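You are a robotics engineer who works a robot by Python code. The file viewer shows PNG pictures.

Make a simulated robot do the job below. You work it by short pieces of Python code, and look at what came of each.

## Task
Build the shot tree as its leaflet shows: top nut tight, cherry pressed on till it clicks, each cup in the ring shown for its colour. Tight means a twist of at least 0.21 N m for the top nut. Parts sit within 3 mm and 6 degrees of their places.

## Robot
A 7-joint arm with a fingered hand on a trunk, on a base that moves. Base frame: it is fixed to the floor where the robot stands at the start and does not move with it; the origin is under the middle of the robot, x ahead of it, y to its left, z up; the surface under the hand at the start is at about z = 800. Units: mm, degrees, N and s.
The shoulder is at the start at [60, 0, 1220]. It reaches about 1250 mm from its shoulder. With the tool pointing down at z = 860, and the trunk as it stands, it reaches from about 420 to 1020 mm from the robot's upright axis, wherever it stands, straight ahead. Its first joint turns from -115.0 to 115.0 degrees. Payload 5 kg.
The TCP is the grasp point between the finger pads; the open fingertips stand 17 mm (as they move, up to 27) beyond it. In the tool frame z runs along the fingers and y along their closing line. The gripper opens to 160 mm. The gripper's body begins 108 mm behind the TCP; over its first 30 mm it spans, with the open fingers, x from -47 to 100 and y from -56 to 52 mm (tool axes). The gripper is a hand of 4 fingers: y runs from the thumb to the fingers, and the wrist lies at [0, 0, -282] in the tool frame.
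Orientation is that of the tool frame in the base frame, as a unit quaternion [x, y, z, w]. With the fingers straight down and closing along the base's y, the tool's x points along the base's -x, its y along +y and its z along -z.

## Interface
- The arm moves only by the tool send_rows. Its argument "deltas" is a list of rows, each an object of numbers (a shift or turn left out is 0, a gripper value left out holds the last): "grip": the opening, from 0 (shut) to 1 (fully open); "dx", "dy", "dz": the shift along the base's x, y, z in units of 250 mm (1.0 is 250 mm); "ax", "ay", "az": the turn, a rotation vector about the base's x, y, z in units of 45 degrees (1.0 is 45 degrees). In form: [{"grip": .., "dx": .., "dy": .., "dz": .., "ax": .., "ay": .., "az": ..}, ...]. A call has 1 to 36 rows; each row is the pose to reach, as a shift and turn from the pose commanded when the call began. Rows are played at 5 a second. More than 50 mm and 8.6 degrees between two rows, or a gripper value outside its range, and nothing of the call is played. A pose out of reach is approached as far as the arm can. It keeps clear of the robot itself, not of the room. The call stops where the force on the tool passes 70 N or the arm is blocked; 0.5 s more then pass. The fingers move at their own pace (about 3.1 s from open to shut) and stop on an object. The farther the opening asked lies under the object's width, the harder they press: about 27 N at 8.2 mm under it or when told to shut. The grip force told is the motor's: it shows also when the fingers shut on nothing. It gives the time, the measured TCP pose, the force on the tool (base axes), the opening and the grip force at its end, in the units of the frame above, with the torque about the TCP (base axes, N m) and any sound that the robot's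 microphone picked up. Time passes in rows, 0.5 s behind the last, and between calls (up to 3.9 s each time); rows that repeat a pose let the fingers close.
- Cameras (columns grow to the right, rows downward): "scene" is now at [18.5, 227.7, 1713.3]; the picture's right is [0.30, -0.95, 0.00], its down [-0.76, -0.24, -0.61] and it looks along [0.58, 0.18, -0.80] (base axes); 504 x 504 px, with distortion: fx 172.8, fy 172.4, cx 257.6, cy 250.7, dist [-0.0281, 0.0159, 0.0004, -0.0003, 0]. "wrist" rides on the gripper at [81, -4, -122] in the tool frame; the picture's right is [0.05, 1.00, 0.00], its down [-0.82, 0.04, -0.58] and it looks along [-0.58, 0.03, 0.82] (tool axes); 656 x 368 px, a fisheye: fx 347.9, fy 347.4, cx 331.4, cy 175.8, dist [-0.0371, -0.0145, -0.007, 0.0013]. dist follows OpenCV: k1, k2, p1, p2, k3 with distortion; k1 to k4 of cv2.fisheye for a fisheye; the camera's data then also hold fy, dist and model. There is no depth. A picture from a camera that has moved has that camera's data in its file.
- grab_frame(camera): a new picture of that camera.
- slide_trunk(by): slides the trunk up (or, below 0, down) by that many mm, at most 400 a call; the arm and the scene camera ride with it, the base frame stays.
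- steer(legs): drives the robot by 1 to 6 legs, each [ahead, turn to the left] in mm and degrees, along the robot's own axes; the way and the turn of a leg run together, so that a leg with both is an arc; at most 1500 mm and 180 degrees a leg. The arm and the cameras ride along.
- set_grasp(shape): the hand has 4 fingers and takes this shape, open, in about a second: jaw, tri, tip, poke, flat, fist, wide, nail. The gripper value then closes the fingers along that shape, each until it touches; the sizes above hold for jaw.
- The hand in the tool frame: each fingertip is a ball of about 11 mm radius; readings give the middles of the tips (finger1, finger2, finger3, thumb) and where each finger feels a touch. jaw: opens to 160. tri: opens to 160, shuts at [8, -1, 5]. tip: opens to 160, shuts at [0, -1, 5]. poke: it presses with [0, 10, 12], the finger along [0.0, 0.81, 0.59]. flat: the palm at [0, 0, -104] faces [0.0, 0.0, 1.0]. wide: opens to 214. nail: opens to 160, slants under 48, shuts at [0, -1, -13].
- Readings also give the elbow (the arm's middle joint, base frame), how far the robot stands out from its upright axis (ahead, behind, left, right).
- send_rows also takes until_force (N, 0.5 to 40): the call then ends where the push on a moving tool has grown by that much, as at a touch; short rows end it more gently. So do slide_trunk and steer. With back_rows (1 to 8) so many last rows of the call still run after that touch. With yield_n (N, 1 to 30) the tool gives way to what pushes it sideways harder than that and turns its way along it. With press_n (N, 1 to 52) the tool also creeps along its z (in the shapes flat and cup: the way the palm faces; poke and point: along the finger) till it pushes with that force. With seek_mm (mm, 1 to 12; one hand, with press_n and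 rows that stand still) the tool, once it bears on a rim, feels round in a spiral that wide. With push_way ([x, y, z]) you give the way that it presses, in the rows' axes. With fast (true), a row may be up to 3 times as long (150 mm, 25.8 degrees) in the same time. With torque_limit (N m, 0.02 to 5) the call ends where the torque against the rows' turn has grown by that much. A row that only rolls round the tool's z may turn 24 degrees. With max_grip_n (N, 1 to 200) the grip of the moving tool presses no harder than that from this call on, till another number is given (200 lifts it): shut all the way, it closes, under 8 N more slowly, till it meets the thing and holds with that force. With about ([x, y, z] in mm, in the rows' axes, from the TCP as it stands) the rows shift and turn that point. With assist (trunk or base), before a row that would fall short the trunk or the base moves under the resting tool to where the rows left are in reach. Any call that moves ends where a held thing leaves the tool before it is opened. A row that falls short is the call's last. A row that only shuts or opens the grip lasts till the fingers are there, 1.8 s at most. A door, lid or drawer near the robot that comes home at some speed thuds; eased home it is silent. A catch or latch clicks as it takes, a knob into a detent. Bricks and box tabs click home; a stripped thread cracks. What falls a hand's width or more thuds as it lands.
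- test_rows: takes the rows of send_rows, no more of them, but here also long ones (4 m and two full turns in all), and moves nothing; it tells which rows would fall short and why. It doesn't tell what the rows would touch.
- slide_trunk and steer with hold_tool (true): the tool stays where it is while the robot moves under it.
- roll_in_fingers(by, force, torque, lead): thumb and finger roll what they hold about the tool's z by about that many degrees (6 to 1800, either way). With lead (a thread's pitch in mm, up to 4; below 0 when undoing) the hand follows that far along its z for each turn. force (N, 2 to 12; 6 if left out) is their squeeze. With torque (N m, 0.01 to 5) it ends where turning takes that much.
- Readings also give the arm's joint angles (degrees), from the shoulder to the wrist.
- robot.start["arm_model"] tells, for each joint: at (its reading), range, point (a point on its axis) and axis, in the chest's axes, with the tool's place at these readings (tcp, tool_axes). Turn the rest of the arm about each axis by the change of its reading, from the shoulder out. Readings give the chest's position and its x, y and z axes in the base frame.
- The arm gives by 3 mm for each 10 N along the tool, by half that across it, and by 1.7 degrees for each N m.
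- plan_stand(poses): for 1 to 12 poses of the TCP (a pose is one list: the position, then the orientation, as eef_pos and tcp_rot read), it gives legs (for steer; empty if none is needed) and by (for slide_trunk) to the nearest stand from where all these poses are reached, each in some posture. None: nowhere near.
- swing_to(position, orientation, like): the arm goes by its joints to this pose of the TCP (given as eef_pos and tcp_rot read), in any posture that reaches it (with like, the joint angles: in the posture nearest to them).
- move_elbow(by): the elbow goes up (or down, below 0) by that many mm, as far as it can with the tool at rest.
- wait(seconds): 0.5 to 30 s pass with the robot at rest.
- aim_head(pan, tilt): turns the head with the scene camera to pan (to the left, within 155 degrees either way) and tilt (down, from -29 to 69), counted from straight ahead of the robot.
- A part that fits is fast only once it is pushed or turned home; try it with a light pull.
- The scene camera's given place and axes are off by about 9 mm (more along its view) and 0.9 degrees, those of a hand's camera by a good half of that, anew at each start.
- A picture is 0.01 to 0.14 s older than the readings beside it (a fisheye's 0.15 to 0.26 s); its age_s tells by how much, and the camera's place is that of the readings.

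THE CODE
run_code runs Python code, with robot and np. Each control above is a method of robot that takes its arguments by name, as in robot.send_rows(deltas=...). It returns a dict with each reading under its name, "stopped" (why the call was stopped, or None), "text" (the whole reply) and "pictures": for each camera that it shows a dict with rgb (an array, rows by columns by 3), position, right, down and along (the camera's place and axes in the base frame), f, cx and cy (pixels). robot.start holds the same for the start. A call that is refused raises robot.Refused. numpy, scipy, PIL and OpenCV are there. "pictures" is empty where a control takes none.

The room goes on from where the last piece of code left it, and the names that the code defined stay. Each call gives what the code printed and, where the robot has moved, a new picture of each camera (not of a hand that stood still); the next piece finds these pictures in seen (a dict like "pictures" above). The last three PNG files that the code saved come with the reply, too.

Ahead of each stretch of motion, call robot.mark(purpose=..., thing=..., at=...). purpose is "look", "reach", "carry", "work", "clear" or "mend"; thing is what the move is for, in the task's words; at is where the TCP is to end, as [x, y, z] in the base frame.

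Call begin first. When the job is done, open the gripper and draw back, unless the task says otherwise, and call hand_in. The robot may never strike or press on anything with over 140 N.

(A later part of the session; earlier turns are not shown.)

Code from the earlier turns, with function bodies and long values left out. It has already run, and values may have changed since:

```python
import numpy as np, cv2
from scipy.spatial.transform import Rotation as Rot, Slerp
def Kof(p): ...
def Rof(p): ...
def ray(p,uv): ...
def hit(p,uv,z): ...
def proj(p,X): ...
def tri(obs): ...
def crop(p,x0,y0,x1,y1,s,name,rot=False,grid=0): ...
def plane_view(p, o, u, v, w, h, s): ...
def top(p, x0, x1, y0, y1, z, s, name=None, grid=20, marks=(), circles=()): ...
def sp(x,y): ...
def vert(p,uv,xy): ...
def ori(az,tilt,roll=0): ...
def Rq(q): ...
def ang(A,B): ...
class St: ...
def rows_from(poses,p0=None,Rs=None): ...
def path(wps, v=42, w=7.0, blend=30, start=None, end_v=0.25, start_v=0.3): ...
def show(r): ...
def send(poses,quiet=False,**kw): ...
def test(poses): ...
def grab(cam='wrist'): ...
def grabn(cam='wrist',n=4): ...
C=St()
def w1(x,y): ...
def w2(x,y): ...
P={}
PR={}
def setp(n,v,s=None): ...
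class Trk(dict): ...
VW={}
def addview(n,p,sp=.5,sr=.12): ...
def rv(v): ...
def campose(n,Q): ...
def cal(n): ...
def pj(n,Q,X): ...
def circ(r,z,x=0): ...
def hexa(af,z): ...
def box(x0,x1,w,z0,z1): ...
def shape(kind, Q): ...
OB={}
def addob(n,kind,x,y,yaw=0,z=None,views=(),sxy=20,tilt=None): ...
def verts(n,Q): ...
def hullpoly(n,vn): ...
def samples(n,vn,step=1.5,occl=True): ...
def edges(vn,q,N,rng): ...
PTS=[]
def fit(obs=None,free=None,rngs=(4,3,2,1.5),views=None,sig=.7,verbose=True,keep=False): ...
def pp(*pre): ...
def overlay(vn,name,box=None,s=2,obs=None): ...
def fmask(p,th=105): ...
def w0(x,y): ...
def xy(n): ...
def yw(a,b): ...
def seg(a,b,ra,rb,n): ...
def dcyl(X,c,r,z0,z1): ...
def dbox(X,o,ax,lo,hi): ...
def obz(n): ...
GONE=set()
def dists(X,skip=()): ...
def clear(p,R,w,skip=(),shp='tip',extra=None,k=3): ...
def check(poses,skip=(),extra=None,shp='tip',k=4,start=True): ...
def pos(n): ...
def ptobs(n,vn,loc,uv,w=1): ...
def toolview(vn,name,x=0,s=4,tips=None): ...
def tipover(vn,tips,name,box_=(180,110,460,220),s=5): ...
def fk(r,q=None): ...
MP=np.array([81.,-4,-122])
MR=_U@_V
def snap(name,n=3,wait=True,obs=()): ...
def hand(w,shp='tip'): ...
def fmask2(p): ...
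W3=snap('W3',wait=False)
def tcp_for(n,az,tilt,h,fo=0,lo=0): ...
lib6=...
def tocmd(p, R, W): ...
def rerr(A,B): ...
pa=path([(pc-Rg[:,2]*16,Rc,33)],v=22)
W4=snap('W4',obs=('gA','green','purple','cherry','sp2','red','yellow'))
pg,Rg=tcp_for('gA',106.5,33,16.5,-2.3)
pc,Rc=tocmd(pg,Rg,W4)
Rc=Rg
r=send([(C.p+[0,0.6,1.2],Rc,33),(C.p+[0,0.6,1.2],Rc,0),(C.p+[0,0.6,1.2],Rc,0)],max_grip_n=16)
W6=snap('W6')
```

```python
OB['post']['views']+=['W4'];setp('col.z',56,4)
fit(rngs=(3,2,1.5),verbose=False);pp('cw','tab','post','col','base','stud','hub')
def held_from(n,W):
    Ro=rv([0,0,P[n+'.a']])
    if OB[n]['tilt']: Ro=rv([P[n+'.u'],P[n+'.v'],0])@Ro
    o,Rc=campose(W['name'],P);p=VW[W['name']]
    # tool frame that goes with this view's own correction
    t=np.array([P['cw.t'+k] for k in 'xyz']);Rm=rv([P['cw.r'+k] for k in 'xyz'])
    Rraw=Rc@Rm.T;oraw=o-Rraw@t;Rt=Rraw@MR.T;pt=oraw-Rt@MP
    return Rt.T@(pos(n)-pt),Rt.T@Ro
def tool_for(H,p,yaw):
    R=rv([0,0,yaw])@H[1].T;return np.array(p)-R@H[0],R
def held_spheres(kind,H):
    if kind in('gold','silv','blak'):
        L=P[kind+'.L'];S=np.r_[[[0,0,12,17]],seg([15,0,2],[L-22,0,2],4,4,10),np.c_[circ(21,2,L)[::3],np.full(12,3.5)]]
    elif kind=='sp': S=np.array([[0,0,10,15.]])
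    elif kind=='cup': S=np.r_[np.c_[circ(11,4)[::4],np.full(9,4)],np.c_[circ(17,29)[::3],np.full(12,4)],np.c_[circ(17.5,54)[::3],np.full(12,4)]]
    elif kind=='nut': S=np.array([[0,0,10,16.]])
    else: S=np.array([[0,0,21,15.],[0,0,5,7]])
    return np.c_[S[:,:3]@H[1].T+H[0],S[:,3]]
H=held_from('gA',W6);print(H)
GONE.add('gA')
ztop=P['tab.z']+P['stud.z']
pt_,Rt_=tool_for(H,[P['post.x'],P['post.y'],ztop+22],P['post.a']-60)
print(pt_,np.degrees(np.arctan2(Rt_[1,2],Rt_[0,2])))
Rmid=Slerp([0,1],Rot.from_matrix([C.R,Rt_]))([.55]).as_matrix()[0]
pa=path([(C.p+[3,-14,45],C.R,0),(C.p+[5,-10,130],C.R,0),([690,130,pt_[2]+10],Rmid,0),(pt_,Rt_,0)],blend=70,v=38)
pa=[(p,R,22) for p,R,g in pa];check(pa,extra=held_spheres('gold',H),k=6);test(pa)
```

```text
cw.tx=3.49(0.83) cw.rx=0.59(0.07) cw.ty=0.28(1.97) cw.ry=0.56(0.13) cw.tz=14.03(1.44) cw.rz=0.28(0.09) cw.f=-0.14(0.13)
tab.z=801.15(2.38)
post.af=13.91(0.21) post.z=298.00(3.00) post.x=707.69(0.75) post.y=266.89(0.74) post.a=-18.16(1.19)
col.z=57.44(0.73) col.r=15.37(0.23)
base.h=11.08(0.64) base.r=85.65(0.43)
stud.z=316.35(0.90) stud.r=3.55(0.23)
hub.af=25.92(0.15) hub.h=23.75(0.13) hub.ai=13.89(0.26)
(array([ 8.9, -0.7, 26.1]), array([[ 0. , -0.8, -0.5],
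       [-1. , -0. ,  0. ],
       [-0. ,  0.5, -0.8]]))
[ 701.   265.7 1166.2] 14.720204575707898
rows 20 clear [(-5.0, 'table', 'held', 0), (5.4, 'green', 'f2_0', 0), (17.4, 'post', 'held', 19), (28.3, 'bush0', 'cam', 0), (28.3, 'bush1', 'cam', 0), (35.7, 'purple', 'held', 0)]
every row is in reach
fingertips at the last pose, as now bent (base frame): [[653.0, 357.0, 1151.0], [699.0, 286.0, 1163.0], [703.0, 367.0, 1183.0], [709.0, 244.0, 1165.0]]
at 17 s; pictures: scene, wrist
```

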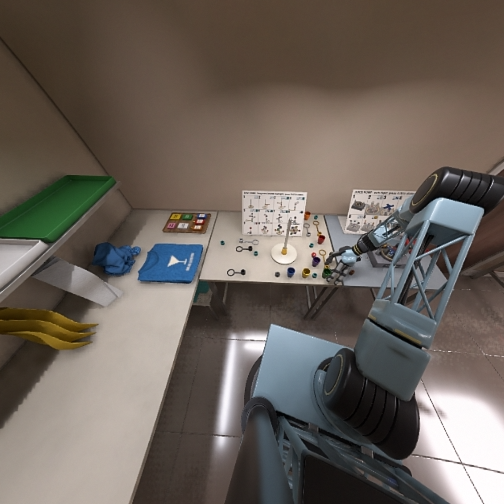

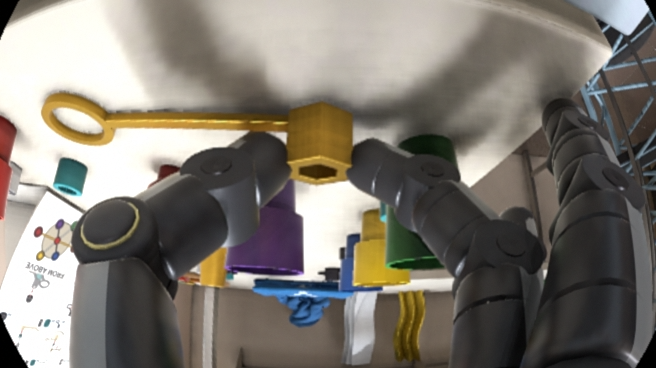

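```python
def hold(ps): return [(p,R,None) for p,R,g in ps]
robot.mark(purpose='carry',thing='first long (gold) arm onto the post',at=[float(pt_[0]),float(pt_[1]),885.])
r=send(hold(pa));C.g=22
W7=snap('W7',obs=('post',));show(C.r)
print(W7['tcp']-W7['cmd'],rerr(W7['R'],W7['cmdR']),C.r['elbow'])
def addheld(hn,kind,H,W,sxy=5):
    Rt=W['R'];p=W['tcp']+Rt@H[0];Ro=Rt@H[1];yaw=np.degrees(np.arctan2(Ro[1,0],Ro[0,0]));t=rerr(Ro,rv([0,0,yaw]))
    addob(hn,kind,p[0],p[1],yaw,z=(p[2],sxy),views=[W['name']],sxy=sxy,tilt=5);P[hn+'.u'],P[hn+'.v']=t[:2];GONE.add(hn)
addheld('h7','gold',H,W7)
overlay('W7','a.png',s=2)
```

```text
t 21.9 pos [ 702.1  267.1 1167.2] cmd [ 701.   265.7 1166.2] dR 0.30 F [0.1, -0.8, 0.0] T [-0.01, -0.01, -0.05] w 21.5 ff 16.0 stopped None
  q [-53.5, 18.5, -33.6, 117.5, -159.3, -14.7, 81.4] tips [[29.8, 93.6, 4.3], [-0.1, 20.0, 6.0], [-30.3, 93.3, 5.2], [-0.6, -22.9, 4.0]]
  > touch: [-, [0.0, 13.3, 6.0], -, [0.0, -12.8, 4.6]]
  > joints allow a turn about the tool's z of: [130.0, -250.0]
t 22.5 pos [ 702.   266.1 1166.3] cmd [ 701.   265.7 1166.2] dR 0.35 F [0.4, 0.1, 0.3] T [0.01, 0.0, 0.0] w 21.5 ff 15.8 stopped None
  q [-53.5, 18.5, -33.6, 117.6, -159.3, -14.6, 81.3] tips [[29.8, 93.6, 4.3], [-0.1, 20.0, 6.0], [-30.3, 93.3, 5.2], [-0.6, -22.9, 4.0]]
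  > mean force: [-0.09, 0.44, -0.18]
  > touch: [-, [-1.0, 12.7, 6.4], -, [0.5, -13.3, 4.2]]
[1.3 0.6 2. ] [ 0.1 -0.1  0.3] [192.5, 139.9, 1683.7]
at 22 s; pictures: scene, wrist, a.png
```

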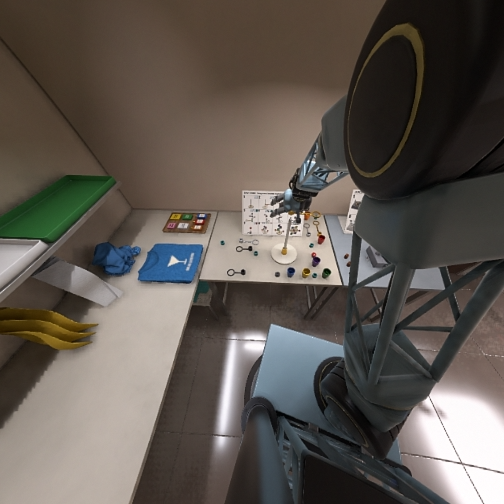

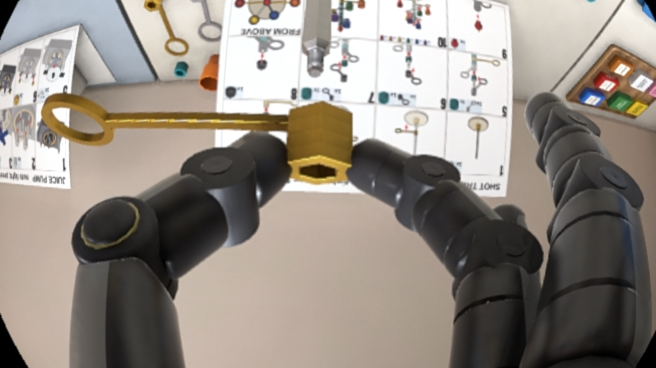

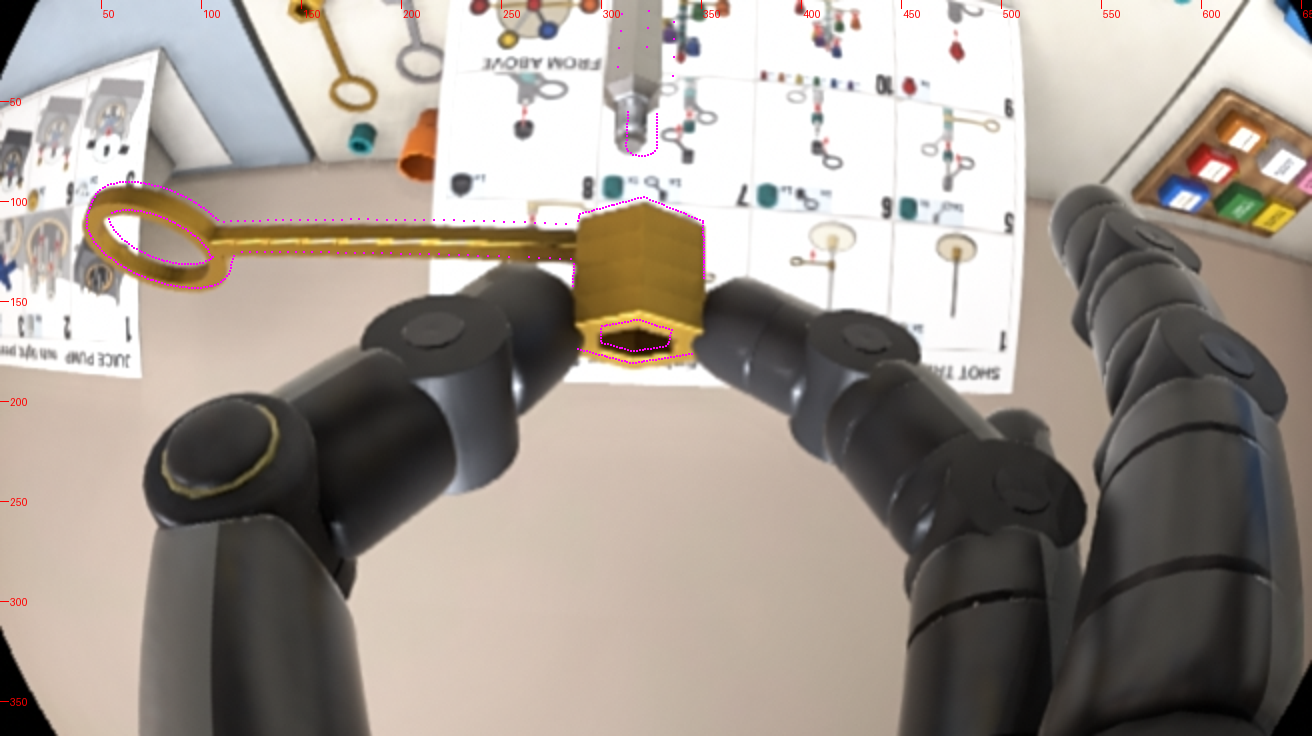

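```python
for n in('gB','sA','sp3'): OB[n]['views'].append('W7')
PTS.clear();ptobs('post','W7',lambda Q:(0,Q['stud.z']),[315,69],2)
OB['post']['views'].remove('W7')
fit(rngs=(6,4),verbose=False,views=['W7'])
PTS.clear();OB['post']['views'].append('W7')
fit(rngs=(3,2,1.5),verbose=True);pp('cw','tab','W1','W2','W3','W4','W7','post','col','base','stud','hub','h7')
overlay('W7','a.png',(270,0,370,200),7)
crop(W7,290,0,345,85,14,'b.png',grid=5)
```

```text
gA/W0 0.39 gA/W1 0.38 gA/W3 0.33 gA/W4 0.29 gA/W5 0.30 gB/W0 0.32 gB/W1 0.32 gB/W2 0.21 gB/W3 0.24 gB/W7 0.20 sA/W0 0.22 sA/W1 0.36 sA/W2 0.26 sA/W7 0.33 sB/W1 0.26 sB/W2 0.28 bA/W1 0.33 bA/W2 0.23 bB/W1 0.25 sp1/W0 0.26 sp2/W1 0.34 sp2/W2 0.13 sp2/W3 0.38 sp2/W4 0.50 sp3/W0 0.59 sp3/W1 0.73 sp3/W2 0.55 sp3/W7 0.63 sp4/W0 0.41 sp4/W1 0.34 sp4/W3 0.61 sp5/W2 0.38 green/W0 0.53 green/W3 0.33 green/W4 0.39 green/W5 0.35 yellow/W0 0.62 yellow/W3 0.58 yellow/W4 0.77 blue/W0 0.34 blue/W3 0.43 purple/W0 0.36 purple/W1 0.55 purple/W3 0.32 purple/W4 0.36 purple/W5 0.39 red/W0 0.40 red/W1 0.30 red/W2 0.25 red/W3 0.25 red/W4 0.25 orange/W0 0.45 orange/W1 0.46 post/W1 0.75 post/W2 0.69 post/W3 0.72 post/W5 0.74 post/W4 0.64 post/W7 0.49 cherry/W0 0.31 cherry/W1 0.28 cherry/W3 0.46 h7/W7 0.41
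cw.tx=4.39(0.70) cw.rx=0.60(0.06) cw.ty=-0.50(1.71) cw.ry=0.42(0.12) cw.tz=14.44(1.20) cw.rz=0.37(0.08) cw.f=-0.11(0.12)
tab.z=800.47(2.07)
W1.tx=-1.37(0.57) W1.rx=0.03(0.08) W1.ty=-0.06(0.65) W1.ry=-0.03(0.08) W1.tz=-0.07(0.53) W1.rz=0.01(0.07)
W2.tx=-2.11(0.48) W2.rx=0.13(0.08) W2.ty=0.25(0.59) W2.ry=0.05(0.08) W2.tz=0.30(0.74) W2.rz=0.10(0.07)
W3.tx=0.06(0.34) W3.rx=-0.06(0.07) W3.ty=0.29(0.33) W3.ry=0.09(0.07) W3.tz=0.04(0.31) W3.rz=-0.02(0.06)
W4.tx=0.10(0.33) W4.rx=0.01(0.07) W4.ty=0.02(0.32) W4.ry=-0.09(0.07) W4.tz=-0.44(0.31) W4.rz=0.00(0.06)
W7.tx=0.72(0.42) W7.rx=-0.03(0.08) W7.ty=-0.06(0.46) W7.ry=0.03(0.08) W7.tz=0.02(0.48) W7.rz=0.02(0.09)
post.af=13.94(0.18) post.z=297.99(3.00) post.x=708.05(0.65) post.y=265.61(0.55) post.a=-17.93(1.08)
col.z=58.45(0.69) col.r=15.20(0.23)
base.h=12.56(0.62) base.r=85.36(0.41)
stud.z=315.21(0.64) stud.r=3.80(0.08)
hub.af=25.85(0.14) hub.h=23.73(0.12) hub.ai=13.78(0.24)
h7.x=707.45(0.94) h7.y=268.74(0.65) h7.a=-77.98(0.40) h7.z=1142.62(2.09) h7.u=0.09(0.23) h7.v=0.21(0.42)
at 22 s; pictures: a.png, b.png
```

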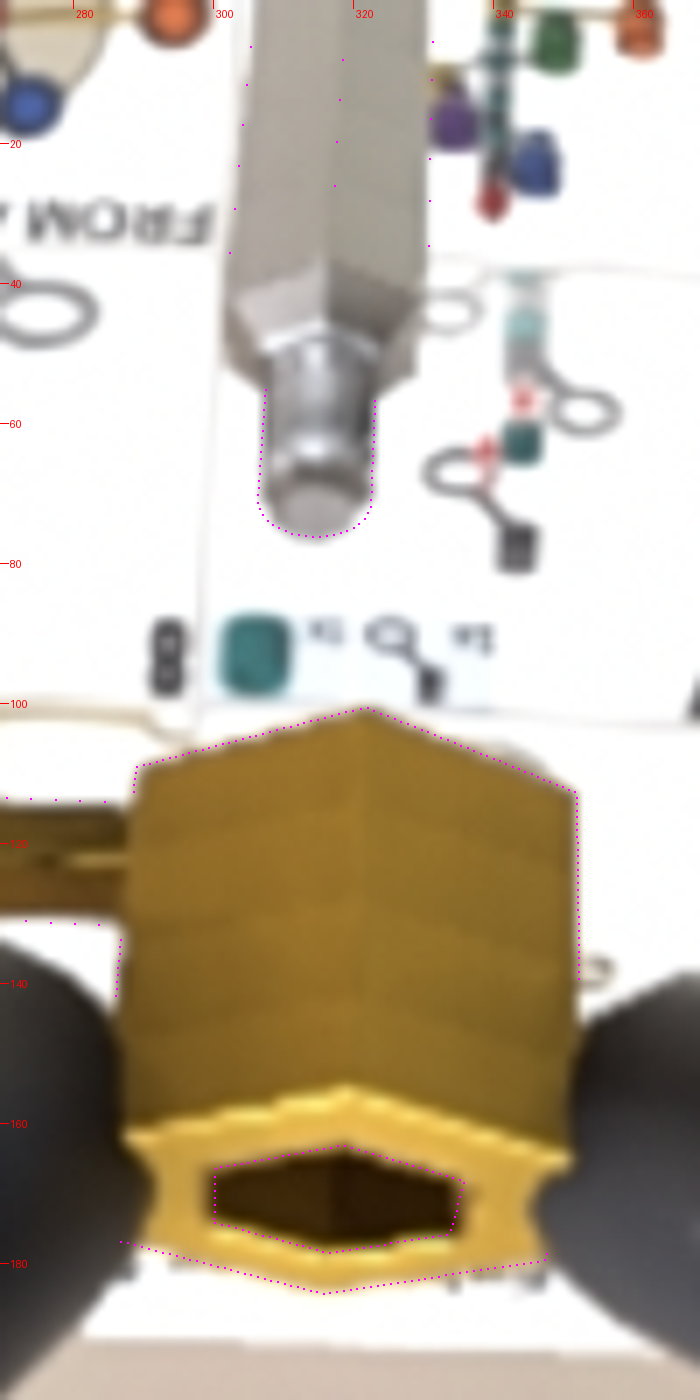

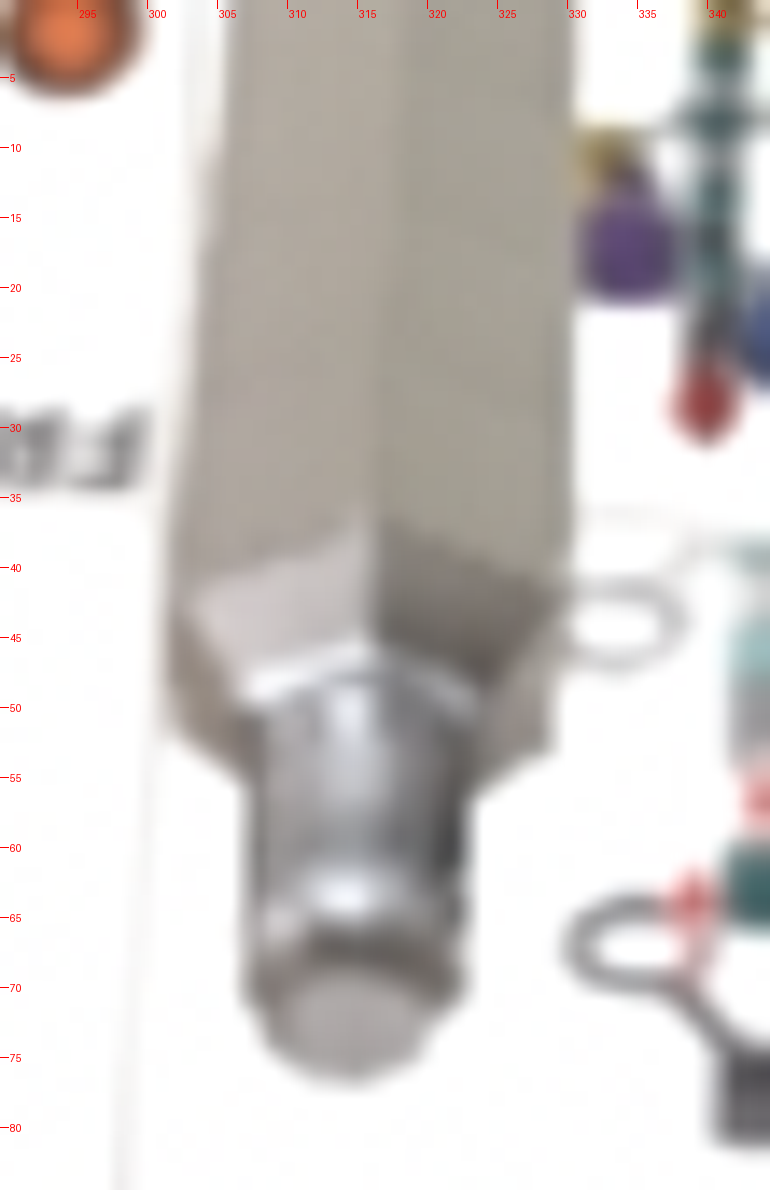

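```python
for n in('W1','W2'):
    for k in 'xyz': PR[n+'.t'+k]=(0,2.);PR[n+'.r'+k]=(0,.3)
fit(rngs=(1.5,1.5),verbose=False);pp('cw','tab','W2','W7','post','stud','h7')
g=W7['g'];cam=cal('W7')
for r0 in(2,10,22,30):
    pr=g[r0:r0+4].mean(0);d=np.linalg.norm(np.diff(pr,axis=0),axis=1);xs=np.arange(len(d))+.5
    def pk(a,b):
        i=a+d[a:b].argmax();w=d[i-1:i+2];return (xs[i-1:i+2]*w).sum()/w.sum()
    dd=np.diff(pr[:,0]-0*pr[:,1]);i=313+dd[313:322].argmin();w=-dd[i-1:i+2];m=(xs[i-1:i+2]*w).sum()/w.sum()
    l,rr=pk(299,309),pk(327,333)
    az=lambda u:np.degrees(np.arctan2(*ray(cam,[u,r0+1.5])[0][1::-1]))
    D=np.linalg.norm(pos('post')[:2]-cam['position'][:2]);al,am,ar=az(l),az(m),az(rr);ac=(al+ar)/2
    wd=np.radians(ar-al)*(D-4);off=np.radians(am-ac)*(D-8)
    print(r0,round(l,2),round(m,2),round(rr,2),'width',round(wd,2),'view az',round(ac,2),'pred',round(np.degrees(np.arctan2(*(pos('post')[:2]-cam['position'][:2])[::-1])),2),'yaw',round(ac-30-np.degrees(off/8),1))
```

```text
cw.tx=4.43(0.72) cw.rx=0.59(0.06) cw.ty=-0.06(1.80) cw.ry=0.42(0.13) cw.tz=14.14(1.26) cw.rz=0.37(0.09) cw.f=-0.13(0.12)
tab.z=801.14(2.17)
W2.tx=-2.75(0.53) W2.rx=0.20(0.09) W2.ty=0.79(0.68) W2.ry=0.07(0.08) W2.tz=0.50(1.01) W2.rz=0.11(0.08)
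W7.tx=0.32(0.46) W7.rx=-0.03(0.09) W7.ty=-0.08(0.47) W7.ry=0.02(0.08) W7.tz=0.06(0.49) W7.rz=0.02(0.09)
post.af=13.92(0.18) post.z=298.00(3.00) post.x=708.06(0.75) post.y=265.22(0.58) post.a=-17.77(1.10)
stud.z=315.08(0.65) stud.r=3.80(0.08)
h7.x=707.34(0.94) h7.y=268.33(0.69) h7.a=-78.00(0.40) h7.z=1143.21(2.19) h7.u=0.08(0.23) h7.v=0.22(0.42)
2 299.33 318.02 330.66 width 16.93 view az 12.2 pred 13.05 yaw -29.0
10 304.55 317.68 332.23 width 14.6 view az 13.18 pred 13.05 yaw -14.1
22 303.32 316.39 330.5 width 13.82 view az 13.0 pred 13.05 yaw -15.1
30 299.69 316.0 330.45 width 15.3 view az 12.69 pred 13.05 yaw -20.4
at 22 s; pictures: none, as the robot has not moved
```

```python
setp('post.a',-15.5,.3)
def step_to(hn,W,xyz,yaw=None,level=True):
    # command pose that takes held object hn (as fitted in view W) to xyz/yaw, relative to the pose commanded in W
    Ro=rv([P[hn+'.u'],P[hn+'.v'],0])@rv([0,0,P[hn+'.a']]) if level else rv([0,0,P[hn+'.a']])
    dR=rv([0,0,P[hn+'.a'] if yaw is None else yaw])@Ro.T
    return np.array(xyz)+dR@(W['cmd']-pos(hn)),dR@W['cmdR']
H=held_from('h7',W7);print(H[0])
p,R=step_to('h7',W7,[P['post.x'],P['post.y'],1120],-75.5)
r=send(hold(path([(p,R,None)],v=10)))
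W8=snap('W8',obs=('post',));addheld('h8','gold',H,W8,2)
fit(rngs=(3,2,1.5),verbose=False,views=['W8']);pp('W8','post','stud','h8','h7')
print(W8['tcp']-W8['cmd'],held_from('h8',W8)[0],held_from('h7',W7)[0])
overlay('W8','a.png',(270,0,370,200),6)
```

```text
[ 9.2  0.1 23.8]
t 23.9 pos [ 703.4  262.4 1144.1] cmd [ 701.7  262.4 1143. ] dR 0.26 F [-0.1, 0.5, -0.6] T [0.01, 0.03, 0.06] w 21.5 ff 15.7 stopped None
  q [-50.4, 20.0, -31.4, 118.6, -147.4, -12.7, 66.9] tips [[29.8, 93.6, 4.3], [-0.1, 20.0, 6.0], [-30.3, 93.3, 5.2], [-0.6, -22.9, 4.0]]
  > touch: [-, [-0.2, 13.3, 5.5], -, [0.5, -13.3, 4.1]]
  > joints allow a turn about the tool's z of: [140.0, -250.0]
W8.tx=-0.37(0.38) W8.rx=0.00(0.12) W8.ty=-0.01(0.49) W8.ry=-0.06(0.11) W8.tz=0.02(0.48) W8.rz=-0.05(0.11)
post.af=13.96(0.15) post.z=298.00(3.00) post.x=707.70(0.72) post.y=265.49(0.47) post.a=-15.62(0.29)
stud.z=315.29(0.61) stud.r=3.81(0.06)
h8.x=708.52(0.88) h8.y=264.67(0.59) h8.a=-75.58(0.40) h8.z=1120.45(1.46) h8.u=-0.04(0.24) h8.v=0.16(0.43)
h7.x=707.30(0.92) h7.y=268.65(0.58) h7.a=-77.92(0.39) h7.z=1143.21(1.58) h7.u=0.06(0.23) h7.v=0.23(0.42)
[1.6 1.1 2.3] [ 9.2  0.  23.6] [ 9.1  0.  23.8]
at 24 s; pictures: scene, wrist, a.png
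```

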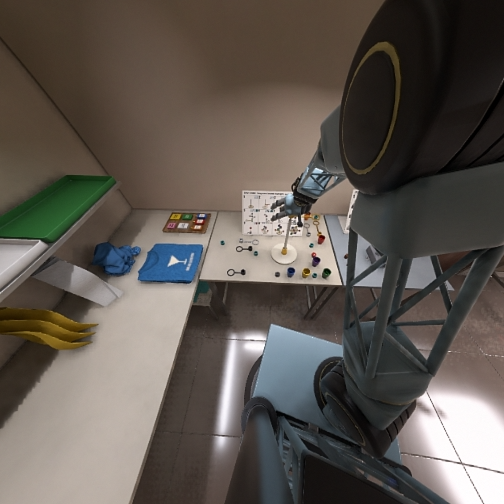

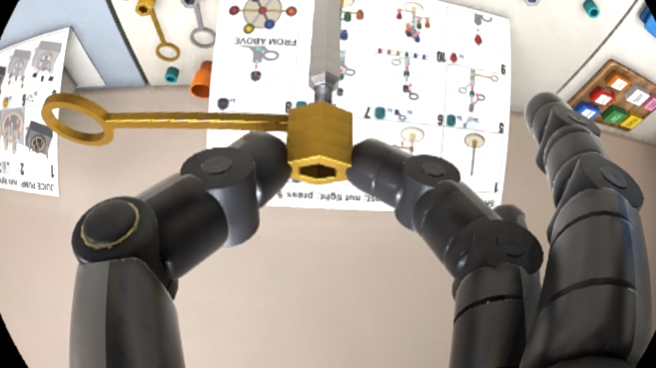

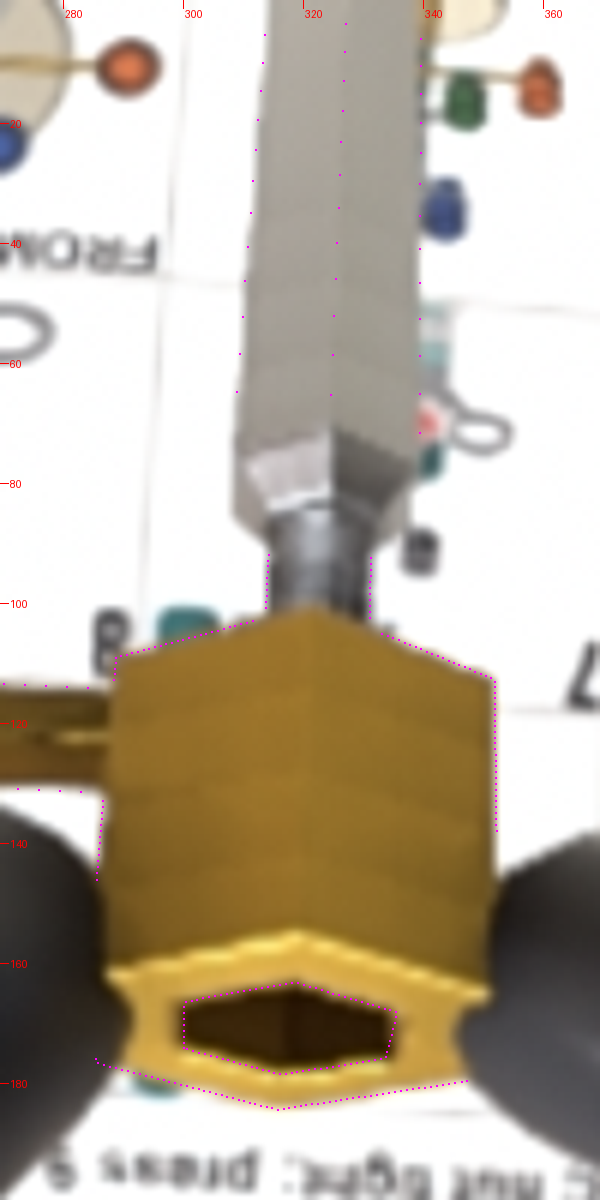

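```python
p,R=step_to('h8',W8,[P['post.x'],P['post.y'],1072],-75.5)
ps=[(np.r_[p[:2],z],R,None) for z in np.arange(C.p[2]-4,p[2]-.1,-4)]
r=send(ps,until_force=4)
W9=snap('W9');show(C.r);print(W9['tcp']-W9['cmd'])
addheld('h9','gold',H,W9,2)
overlay('W9','a.png',(220,0,420,300),4,obs=['h9','post'])
```

```text
t 27.2 pos [ 702.1  262.8 1097.2] cmd [ 700.8  263.2 1095. ] dR 0.39 F [-0.5, -0.8, 0.1] T [0.02, 0.06, -0.06] w 21.2 ff 15.8 stopped None
  q [-42.8, 22.8, -22.4, 120.5, -138.5, -6.8, 57.8] tips [[29.8, 93.6, 4.3], [-0.5, 21.0, 6.1], [-30.3, 93.3, 5.2], [-0.6, -22.9, 4.0]]
  > touch: [-, [0.4, 13.2, 6.0], -, [-0.8, -12.8, 4.0]]
  > joints allow a turn about the tool's z of: [150.0, -250.0]
t 27.7 pos [ 702.   262.9 1097.2] cmd [ 700.8  263.2 1095. ] dR 0.41 F [0.0, -1.1, -0.2] T [0.05, 0.01, -0.03] w 21.1 ff 15.6 stopped None
  q [-42.7, 22.8, -22.3, 120.5, -138.5, -6.8, 57.8] tips [[29.8, 93.6, 4.3], [-0.5, 21.0, 6.1], [-30.3, 93.3, 5.2], [-0.6, -22.9, 4.0]]
  > mean force: [-0.09, -1.29, -0.09]
  > touch: [-, [0.0, 13.1, 5.9], -, [0.0, -13.1, 4.2]]
[0.8 0.6 2.9]
at 28 s; pictures: scene, wrist, a.png
```

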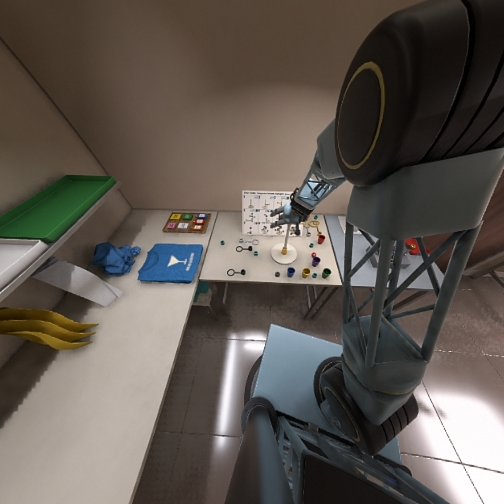

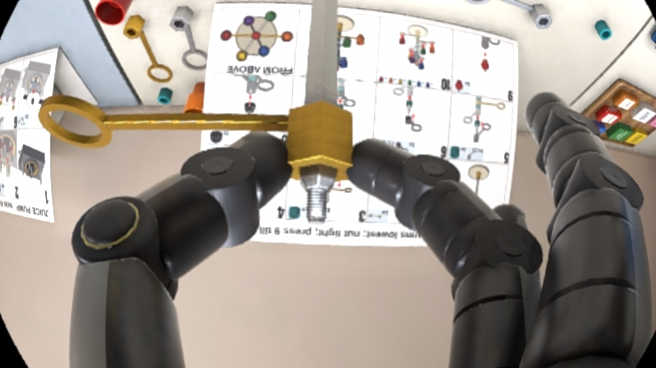

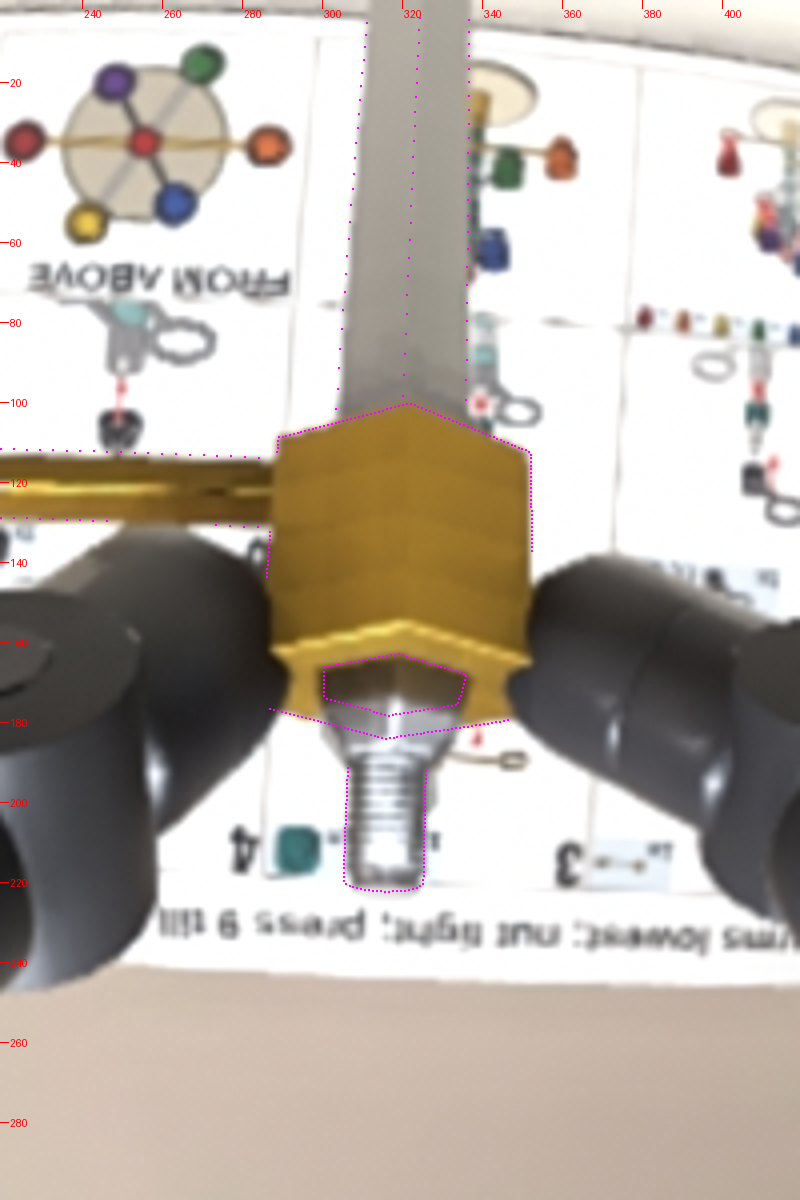

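```python
def down(dz,step=5,dxy=(0,0),R=None):
    n=int(np.ceil(abs(dz)/step));R=C.R if R is None else R
    return [(C.p+np.r_[np.array(dxy)*min(1,(i+1)/3),-dz*(i+1)/n],R,None) for i in range(n)]
Rslide=C.R.copy()
r=send(down(105),until_force=4)
W10=snap('W10');show(C.r);print(W10['tcp']-W10['cmd'],rerr(W10['R'],W10['cmdR']))
addheld('h10','gold',H,W10,2)
overlay('W10','a.png',s=2,obs=['h10','post'])
```

```text
t 30.7 pos [ 701.   262.6 1044.6] cmd [ 701.   262.6 1044.6] dR 0.00 F [1.6, 0.3, -0.3] T [0.05, 0.02, 0.01] w 21.1 ff 15.9 stopped stopped in row 12: the force on the tool changed by as much as was asked; the commanded pose now lies on the row's line, as far along as the tool got
  q [-28.9, 26.2, -6.1, 122.0, -135.1, 1.4, 52.3] tips [[29.8, 93.6, 4.3], [-0.5, 21.0, 6.1], [-30.3, 93.3, 5.2], [0.5, -23.4, 3.0]]
  > touch: [-, [0.2, 12.7, 5.0], -, [-0.7, -13.0, 3.6]]
  > joints allow a turn about the tool's z of: [160.0, -250.0]
  > stopped in row 12: the force on the tool changed by as much as was asked; the commanded pose now lies on the row's line, as far along as the tool got
t 31.2 pos [ 700.9  262.5 1044.7] cmd [ 701.   262.6 1044.6] dR 0.11 F [2.2, 2.3, -0.7] T [0.05, 0.0, 0.02] w 21.1 ff 15.7 stopped None
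  q [-28.6, 26.2, -5.9, 122.0, -135.2, 1.5, 52.2] tips [[29.8, 93.6, 4.3], [-0.5, 21.0, 6.1], [-30.3, 93.3, 5.2], [0.5, -23.4, 3.0]]
  > mean force: [2.77, 1.59, -0.41]
  > touch: [-, [0.0, 13.1, 6.6], -, [-0.7, -13.2, 4.3]]
[0.2 0.6 0.2] [ 0.  -0.2  0. ]
at 31 s; pictures: scene, wrist, a.png
```

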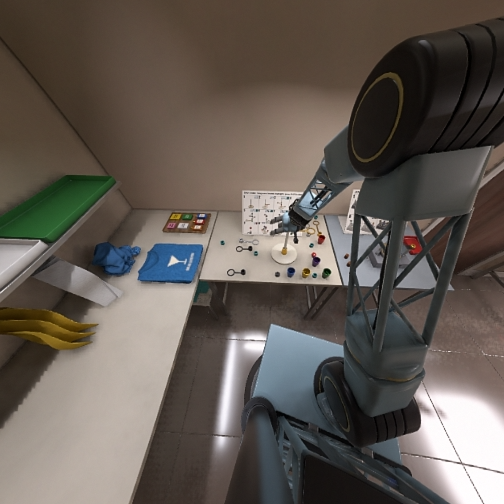

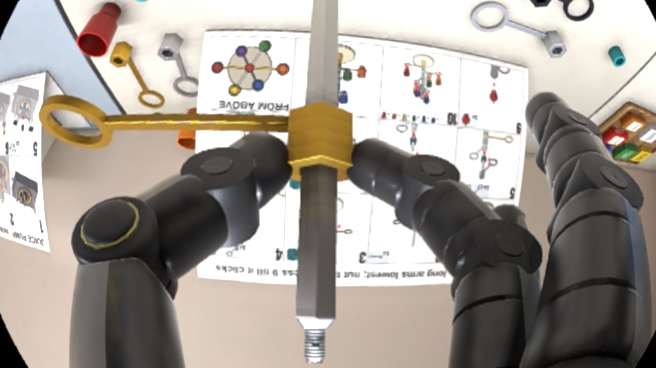

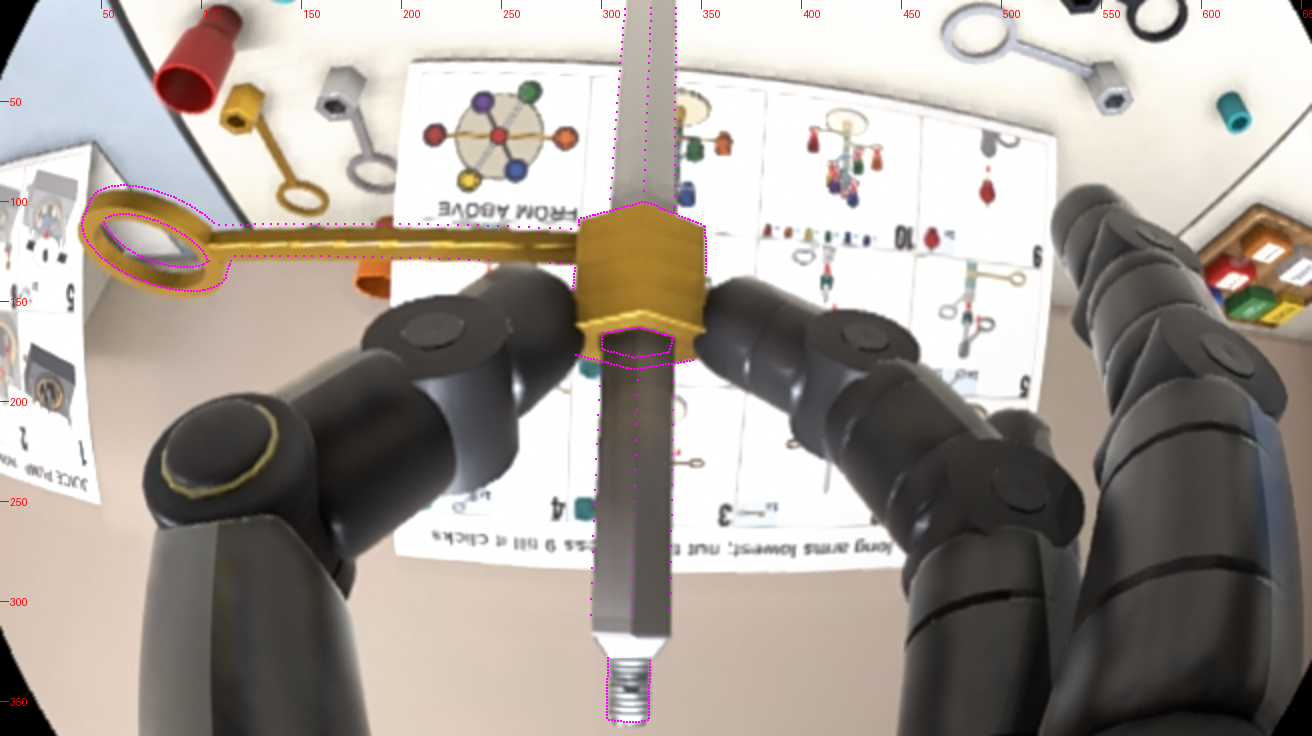

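```python
r=send(down(150),until_force=7,yield_n=1.5)
W11=snap('W11');show(C.r);print(W11['tcp']-W11['cmd'],rerr(W11['R'],Rslide))
addheld('h11','gold',H,W11,2);print(pos('h11'),P['h11.a'])
overlay('W11','a.png',s=2,obs=['h11','post'])
```

```text
t 37.6 pos [700.7 263.2 894.3] cmd [700.7 263.2 894.3] dR 0.00 F [2.4, 2.4, 0.3] T [0.08, 0.0, 0.03] w 20.8 ff 15.6 stopped None
  q [-9.8, 43.5, 16.4, 121.4, -145.5, 21.1, 55.4] tips [[29.8, 93.6, 4.3], [-0.6, 19.6, 6.2], [-30.3, 93.3, 5.2], [0.2, -23.2, 3.6]]
  > touch: [-, [0.6, 13.1, 5.9], -, [0.0, -13.3, 3.1]]
  > joints allow a turn about the tool's z of: [190.0, -250.0]
t 38.1 pos [700.7 263.2 894.3] cmd [700.7 263.2 894.3] dR 0.00 F [2.5, 2.0, -0.4] T [0.04, -0.01, -0.02] w 20.8 ff 15.8 stopped None
  q [-9.8, 43.5, 16.4, 121.4, -145.5, 21.1, 55.4] tips [[29.8, 93.6, 4.3], [-0.6, 19.6, 6.2], [-30.3, 93.3, 5.2], [0.2, -23.2, 3.6]]
  > mean force: [2.4, 2.74, -0.07]
  > touch: [-, [0.2, 12.4, 6.2], -, [0.6, -13.0, 3.5]]
[0.1 0.4 1.7] [0.1 0.4 0.2]
[705.8 265.4 871.1] -75.58483331810378
at 38 s; pictures: scene, wrist, a.png
```

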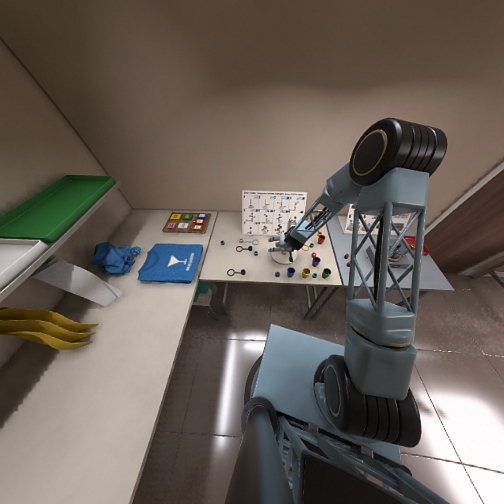

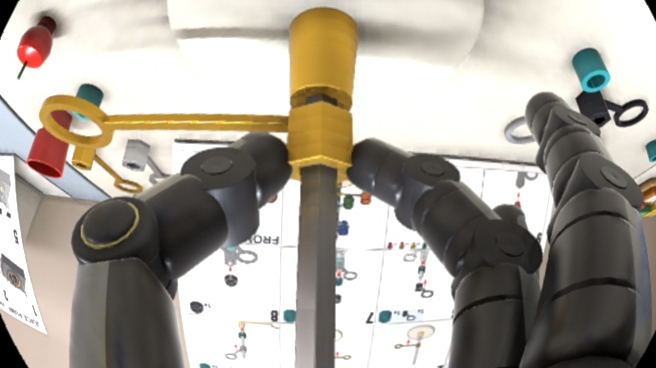

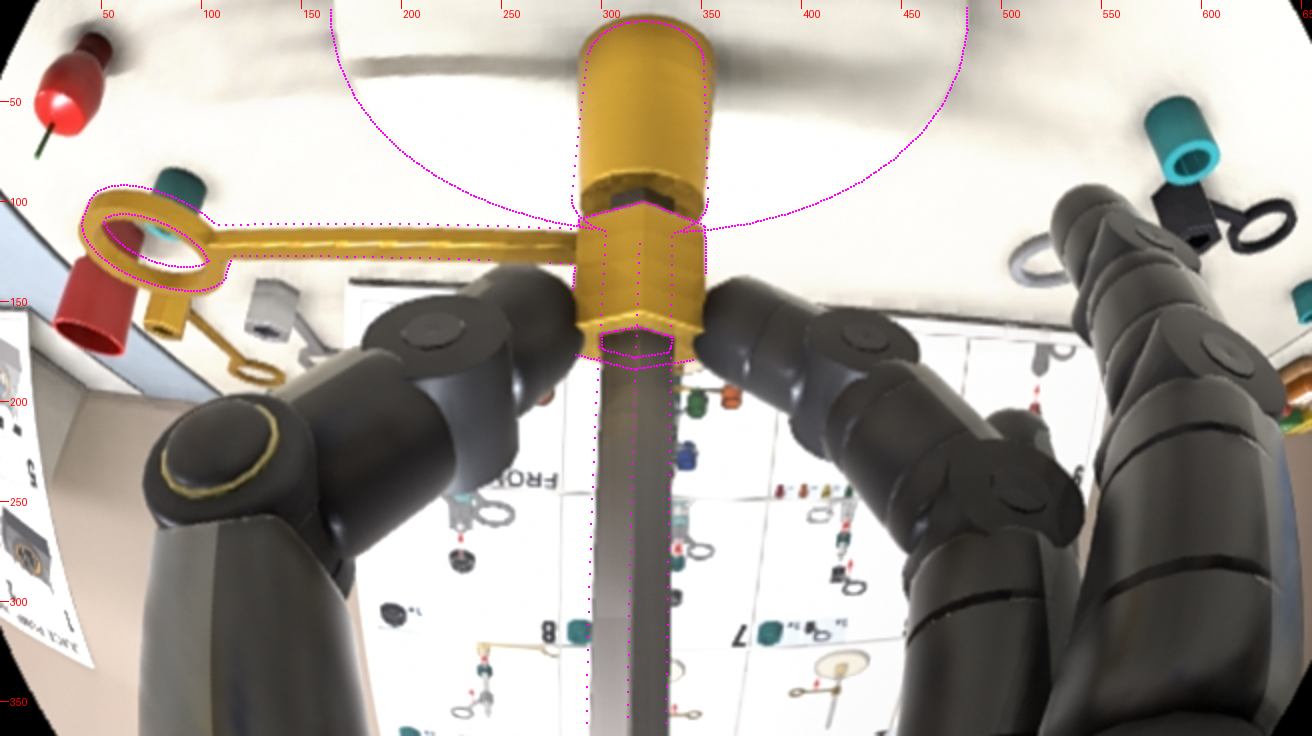

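```python
r=send(down(15,3,dxy=(.6,.5)),until_force=6)
W12=snap('W12');show(C.r);print(W12['tcp']-W12['cmd'])
addheld('h12','gold',H,W12,2);print(pos('h12'),P['h12.a'])
_hand0=hand
def hand(w,shp='tip'):
    if shp!='grip': return _hand0(w,shp)
    S,N=_hand0(w,'tip');A=[S];N=list(N)
    for x in(30,-30):
        for yz in((93,5),(108,-2)):
            s=seg([x,*yz],[x,46,-104],11.5,13.5,14);A.append(s);N+=['gidle%d'%x]*14
    return np.concatenate(A),N
def tcp_for(n,az,tilt,h,fo=0,lo=0):
    R=ori(az,tilt);a=np.radians(az); return pos(n)+[fo*np.cos(a)-lo*np.sin(a),fo*np.sin(a)+lo*np.cos(a),h]-R@[0,-1,5],R
for n in('sp4','sp2','sp1','sp5'): OB[n]['views']+=[v for v in(['W11'] if n=='sp4' else [])]
OB['bA']['views'].append('W11');OB['cherry']['views'].append('W11');OB['cherry']['views'].remove('W11')
fit(rngs=(3,2,1.5),verbose=False,views=['W11']);pp('W11','sp4','bA','tab')
LBR=np.array([890.,175,806])
ARMS=[('gold',-75.5),('gold',104.5),('silv',-15.5),('silv',164.5),('blak',44.5),('blak',-135.5)]
Z1=859.6
for i,(k,a) in enumerate(ARMS):
    addob('arm%d'%(i+1),k,P['post.x'],P['post.y'],a,z=(Z1+44*i,2),sxy=1);GONE.add('arm%d'%(i+1))
GONE.discard('arm1')
for n in('gB','sA','sB','bA','bB'):
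    for k in range(-3,3):
        az=(P[n+'.a']+30+60*k+180)%360-180;p,R=tcp_for(n,az,31,17.5)
        print(n,round(az),clear(p,R,34,skip=(n,'table','sp4'),shp='grip'))
for az in range(-60,140,20):
    p,R=tcp_for('sp4',az,31,14);print('sp4',az,clear(p,R,36,skip=('sp4','table'),shp='grip'))
```

```text
t 39.7 pos [701.  263.5 885.9] cmd [701.  263.5 885.9] dR 0.00 F [1.9, 1.0, 3.4] T [0.04, 0.02, 0.01] w 21.3 ff 16.5 stopped stopped in row 5: the force on the tool changed by as much as was asked; the commanded pose now lies on the row's line, as far along as the tool got
  q [-9.3, 44.7, 17.0, 121.1, -145.9, 22.1, 55.3] tips [[29.8, 93.6, 4.3], [-0.6, 19.6, 6.2], [-30.3, 93.3, 5.2], [0.2, -23.2, 3.6]]
  > touch: [-, [0.1, 13.3, 5.8], -, [0.0, -13.3, 4.2]]
  > joints allow a turn about the tool's z of: [190.0, -250.0]
  > stopped in row 5: the force on the tool changed by as much as was asked; the commanded pose now lies on the row's line, as far along as the tool got
t 40.2 pos [701.  263.4 885.9] cmd [701.  263.5 885.9] dR 0.00 F [2.6, 3.5, 1.3] T [0.06, 0.01, -0.03] w 21.4 ff 16.0 stopped None
  q [-9.2, 44.7, 17.0, 121.2, -145.9, 22.1, 55.4] tips [[29.8, 93.6, 4.3], [-0.6, 19.6, 6.2], [-30.3, 93.3, 5.2], [0.2, -23.2, 3.6]]
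  > mean force: [1.86, 1.96, 1.06]
  > touch: [-, [-0.7, 13.2, 6.3], -, [0.4, -13.3, 4.5]]
[0.1 0.3 0.9]
[706.2 265.6 861.9] -75.69284667525058
W11.tx=-0.04(0.44) W11.rx=0.02(0.11) W11.ty=-0.19(0.41) W11.ry=-0.03(0.10) W11.tz=0.23(0.46) W11.rz=-0.03(0.09)
sp4.x=651.24(0.87) sp4.y=440.77(0.78)
bA.x=678.87(1.00) bA.y=487.51(0.91) bA.a=103.98(0.32)
tab.z=801.16(1.24)
gB -135 [(-6.2, 'leaflet', 'wrist'), (13.4, 'sA', 'th_1'), (16.4, 'orange', 'cam')]
gB -75 [(-13.6, 'leaflet', 'cam'), (-12.6, 'red', 'th_1'), (10.4, 'sA', 'gidle30')]
gB -15 [(-7.2, 'sA', 'gidle30'), (1.0, 'leaflet', 'idle30'), (11.3, 'red', 'th_2')]
gB 45 [(-10.9, 'red', 'gidle30'), (-5.7, 'sp2', 'idle30'), (2.0, 'sA', 'gidle-30')]
gB 105 [(-15.6, 'red', 'gidle-30'), (-5.4, 'leaflet2', 'wrist'), (25.9, 'sp2', 'gidle-30')]
gB 165 [(26.2, 'wall', 'wrist'), (32.6, 'sA', 'th_0'), (34.0, 'red', 'f2_0')]
sA -137 [(-47.3, 'leaflet', 'wrist'), (-7.5, 'gB', 'gidle30'), (29.1, 'wall', 'wrist')]
sA -77 [(-15.4, 'leaflet', 'palm'), (19.1, 'orange', 'idle-30'), (37.3, 'gB', 'gidle-30')]
sA -17 [(-16.3, 'leaflet', 'gidle30'), (1.3, 'red', 'th_1'), (7.7, 'arm1', 'cam')]
sA 43 [(2.0, 'leaflet', 'gidle-30'), (13.1, 'gB', 'th_1'), (16.3, 'red', 'cam')]
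sA 103 [(-15.9, 'red', 'gidle30'), (-8.0, 'sp2', 'gidle30'), (26.0, 'arm1', 'idle-30')]
sA 163 [(-27.5, 'red', 'gidle-30'), (-5.0, 'gB', 'gidle30'), (15.8, 'leaflet', 'th_0')]
sB 132 [(-20.9, 'bA', 'gidle30'), (-13.0, 'leaflet', 'cam'), (99.7, 'sp5', 'th_0')]
sB -168 [(-34.5, 'leaflet', 'wrist'), (20.7, 'bA', 'gidle-30'), (69.1, 'sp5', 'th_1')]
sB -108 [(-16.3, 'leaflet', 'gidle30'), (13.2, 'bA', 'th_0'), (57.9, 'sp5', 'th_1')]
sB -48 [(12.8, 'leaflet', 'gidle-30'), (14.1, 'bA', 'th_0'), (43.5, 'sp5', 'cam')]
sB 12 [(-12.3, 'sp5', 'idle30'), (30.0, 'bA', 'th_1'), (43.6, 'leaflet', 'th_0')]
sB 72 [(-2.8, 'bA', 'gidle30'), (20.2, 'leaflet', 'th_0'), (45.7, 'sp5', 'gidle-30')]
bA -46 [(-20.9, 'sB', 'gidle30'), (11.8, 'leaflet', 'idle-30'), (81.9, 'sp5', 'idle30')]
bA 14 [(23.5, 'sB', 'gidle-30'), (48.7, 'bB', 'cam'), (57.9, 'sp5', 'idle-30')]
bA 74 [(11.8, 'sB', 'th_0'), (32.7, 'bB', 'idle30'), (34.7, 'post', 'wrist')]
bA 134 [(24.4, 'sB', 'th_0'), (41.5, 'leaflet', 'cam'), (44.3, 'post', 'idle30')]
bA -166 [(1.6, 'leaflet', 'cam'), (19.8, 'post', 'idle30'), (27.9, 'sB', 'gidle30')]
bA -106 [(-10.1, 'leaflet', 'idle30'), (-3.9, 'sB', 'gidle30'), (60.7, 'sp5', 'cam')]
bB -46 [(53.1, 'bA', 'idle-30'), (113.0, 'sB', 'idle-30'), (129.1, 'shirt', 'cam')]
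bB 14 [(131.3, 'shirt', 'idle30'), (132.4, 'nut', 'th_1'), (134.2, 'bA', 'gidle-30')]
bB 74 [(76.1, 'nut', 'cam'), (116.6, 'blue', 'cam'), (125.4, 'bA', 'th_1')]
bB 134 [(76.7, 'post', 'wrist'), (87.6, 'nut', 'cam'), (100.2, 'bA', 'th_1')]
bB -166 [(48.7, 'bA', 'cam'), (69.5, 'nut', 'idle-30'), (80.2, 'post', 'idle30')]
bB -106 [(32.6, 'bA', 'idle30'), (91.5, 'sB', 'idle30'), (96.4, 'post', 'idle-30')]
sp4 -60 [(-8.8, 'sB', 'gidle30'), (-5.4, 'bA', 'f2_0'), (36.5, 'leaflet', 'idle30')]
sp4 -40 [(-11.4, 'bA', 'f2_0'), (0.1, 'sB', 'idle30'), (45.2, 'bB', 'cam')]
sp4 -20 [(-11.0, 'bA', 'gidle30'), (14.0, 'sB', 'idle-30'), (36.4, 'bB', 'cam')]
sp4 0 [(5.2, 'bA', 'gidle30'), (33.6, 'sB', 'gidle-30'), (36.1, 'bB', 'cam')]
sp4 20 [(14.4, 'bA', 'gidle-30'), (46.3, 'post', 'th_1'), (52.6, 'bB', 'cam')]
sp4 40 [(27.1, 'bA', 'f2_0'), (32.9, 'bB', 'idle30'), (42.6, 'post', 'th_1')]
sp4 60 [(6.9, 'bB', 'idle30'), (36.7, 'bA', 'th_0'), (45.7, 'post', 'th_1')]
sp4 80 [(17.6, 'post', 'wrist'), (21.9, 'bB', 'idle-30'), (27.0, 'bA', 'th_0')]
sp4 100 [(-29.9, 'post', 'wrist'), (10.4, 'arm1', 'cam'), (16.6, 'bA', 'th_0')]
sp4 120 [(-22.4, 'post', 'wrist'), (6.7, 'bA', 'th_0'), (9.5, 'arm1', 'cam')]
at 40 s; pictures: scene, wrist
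```

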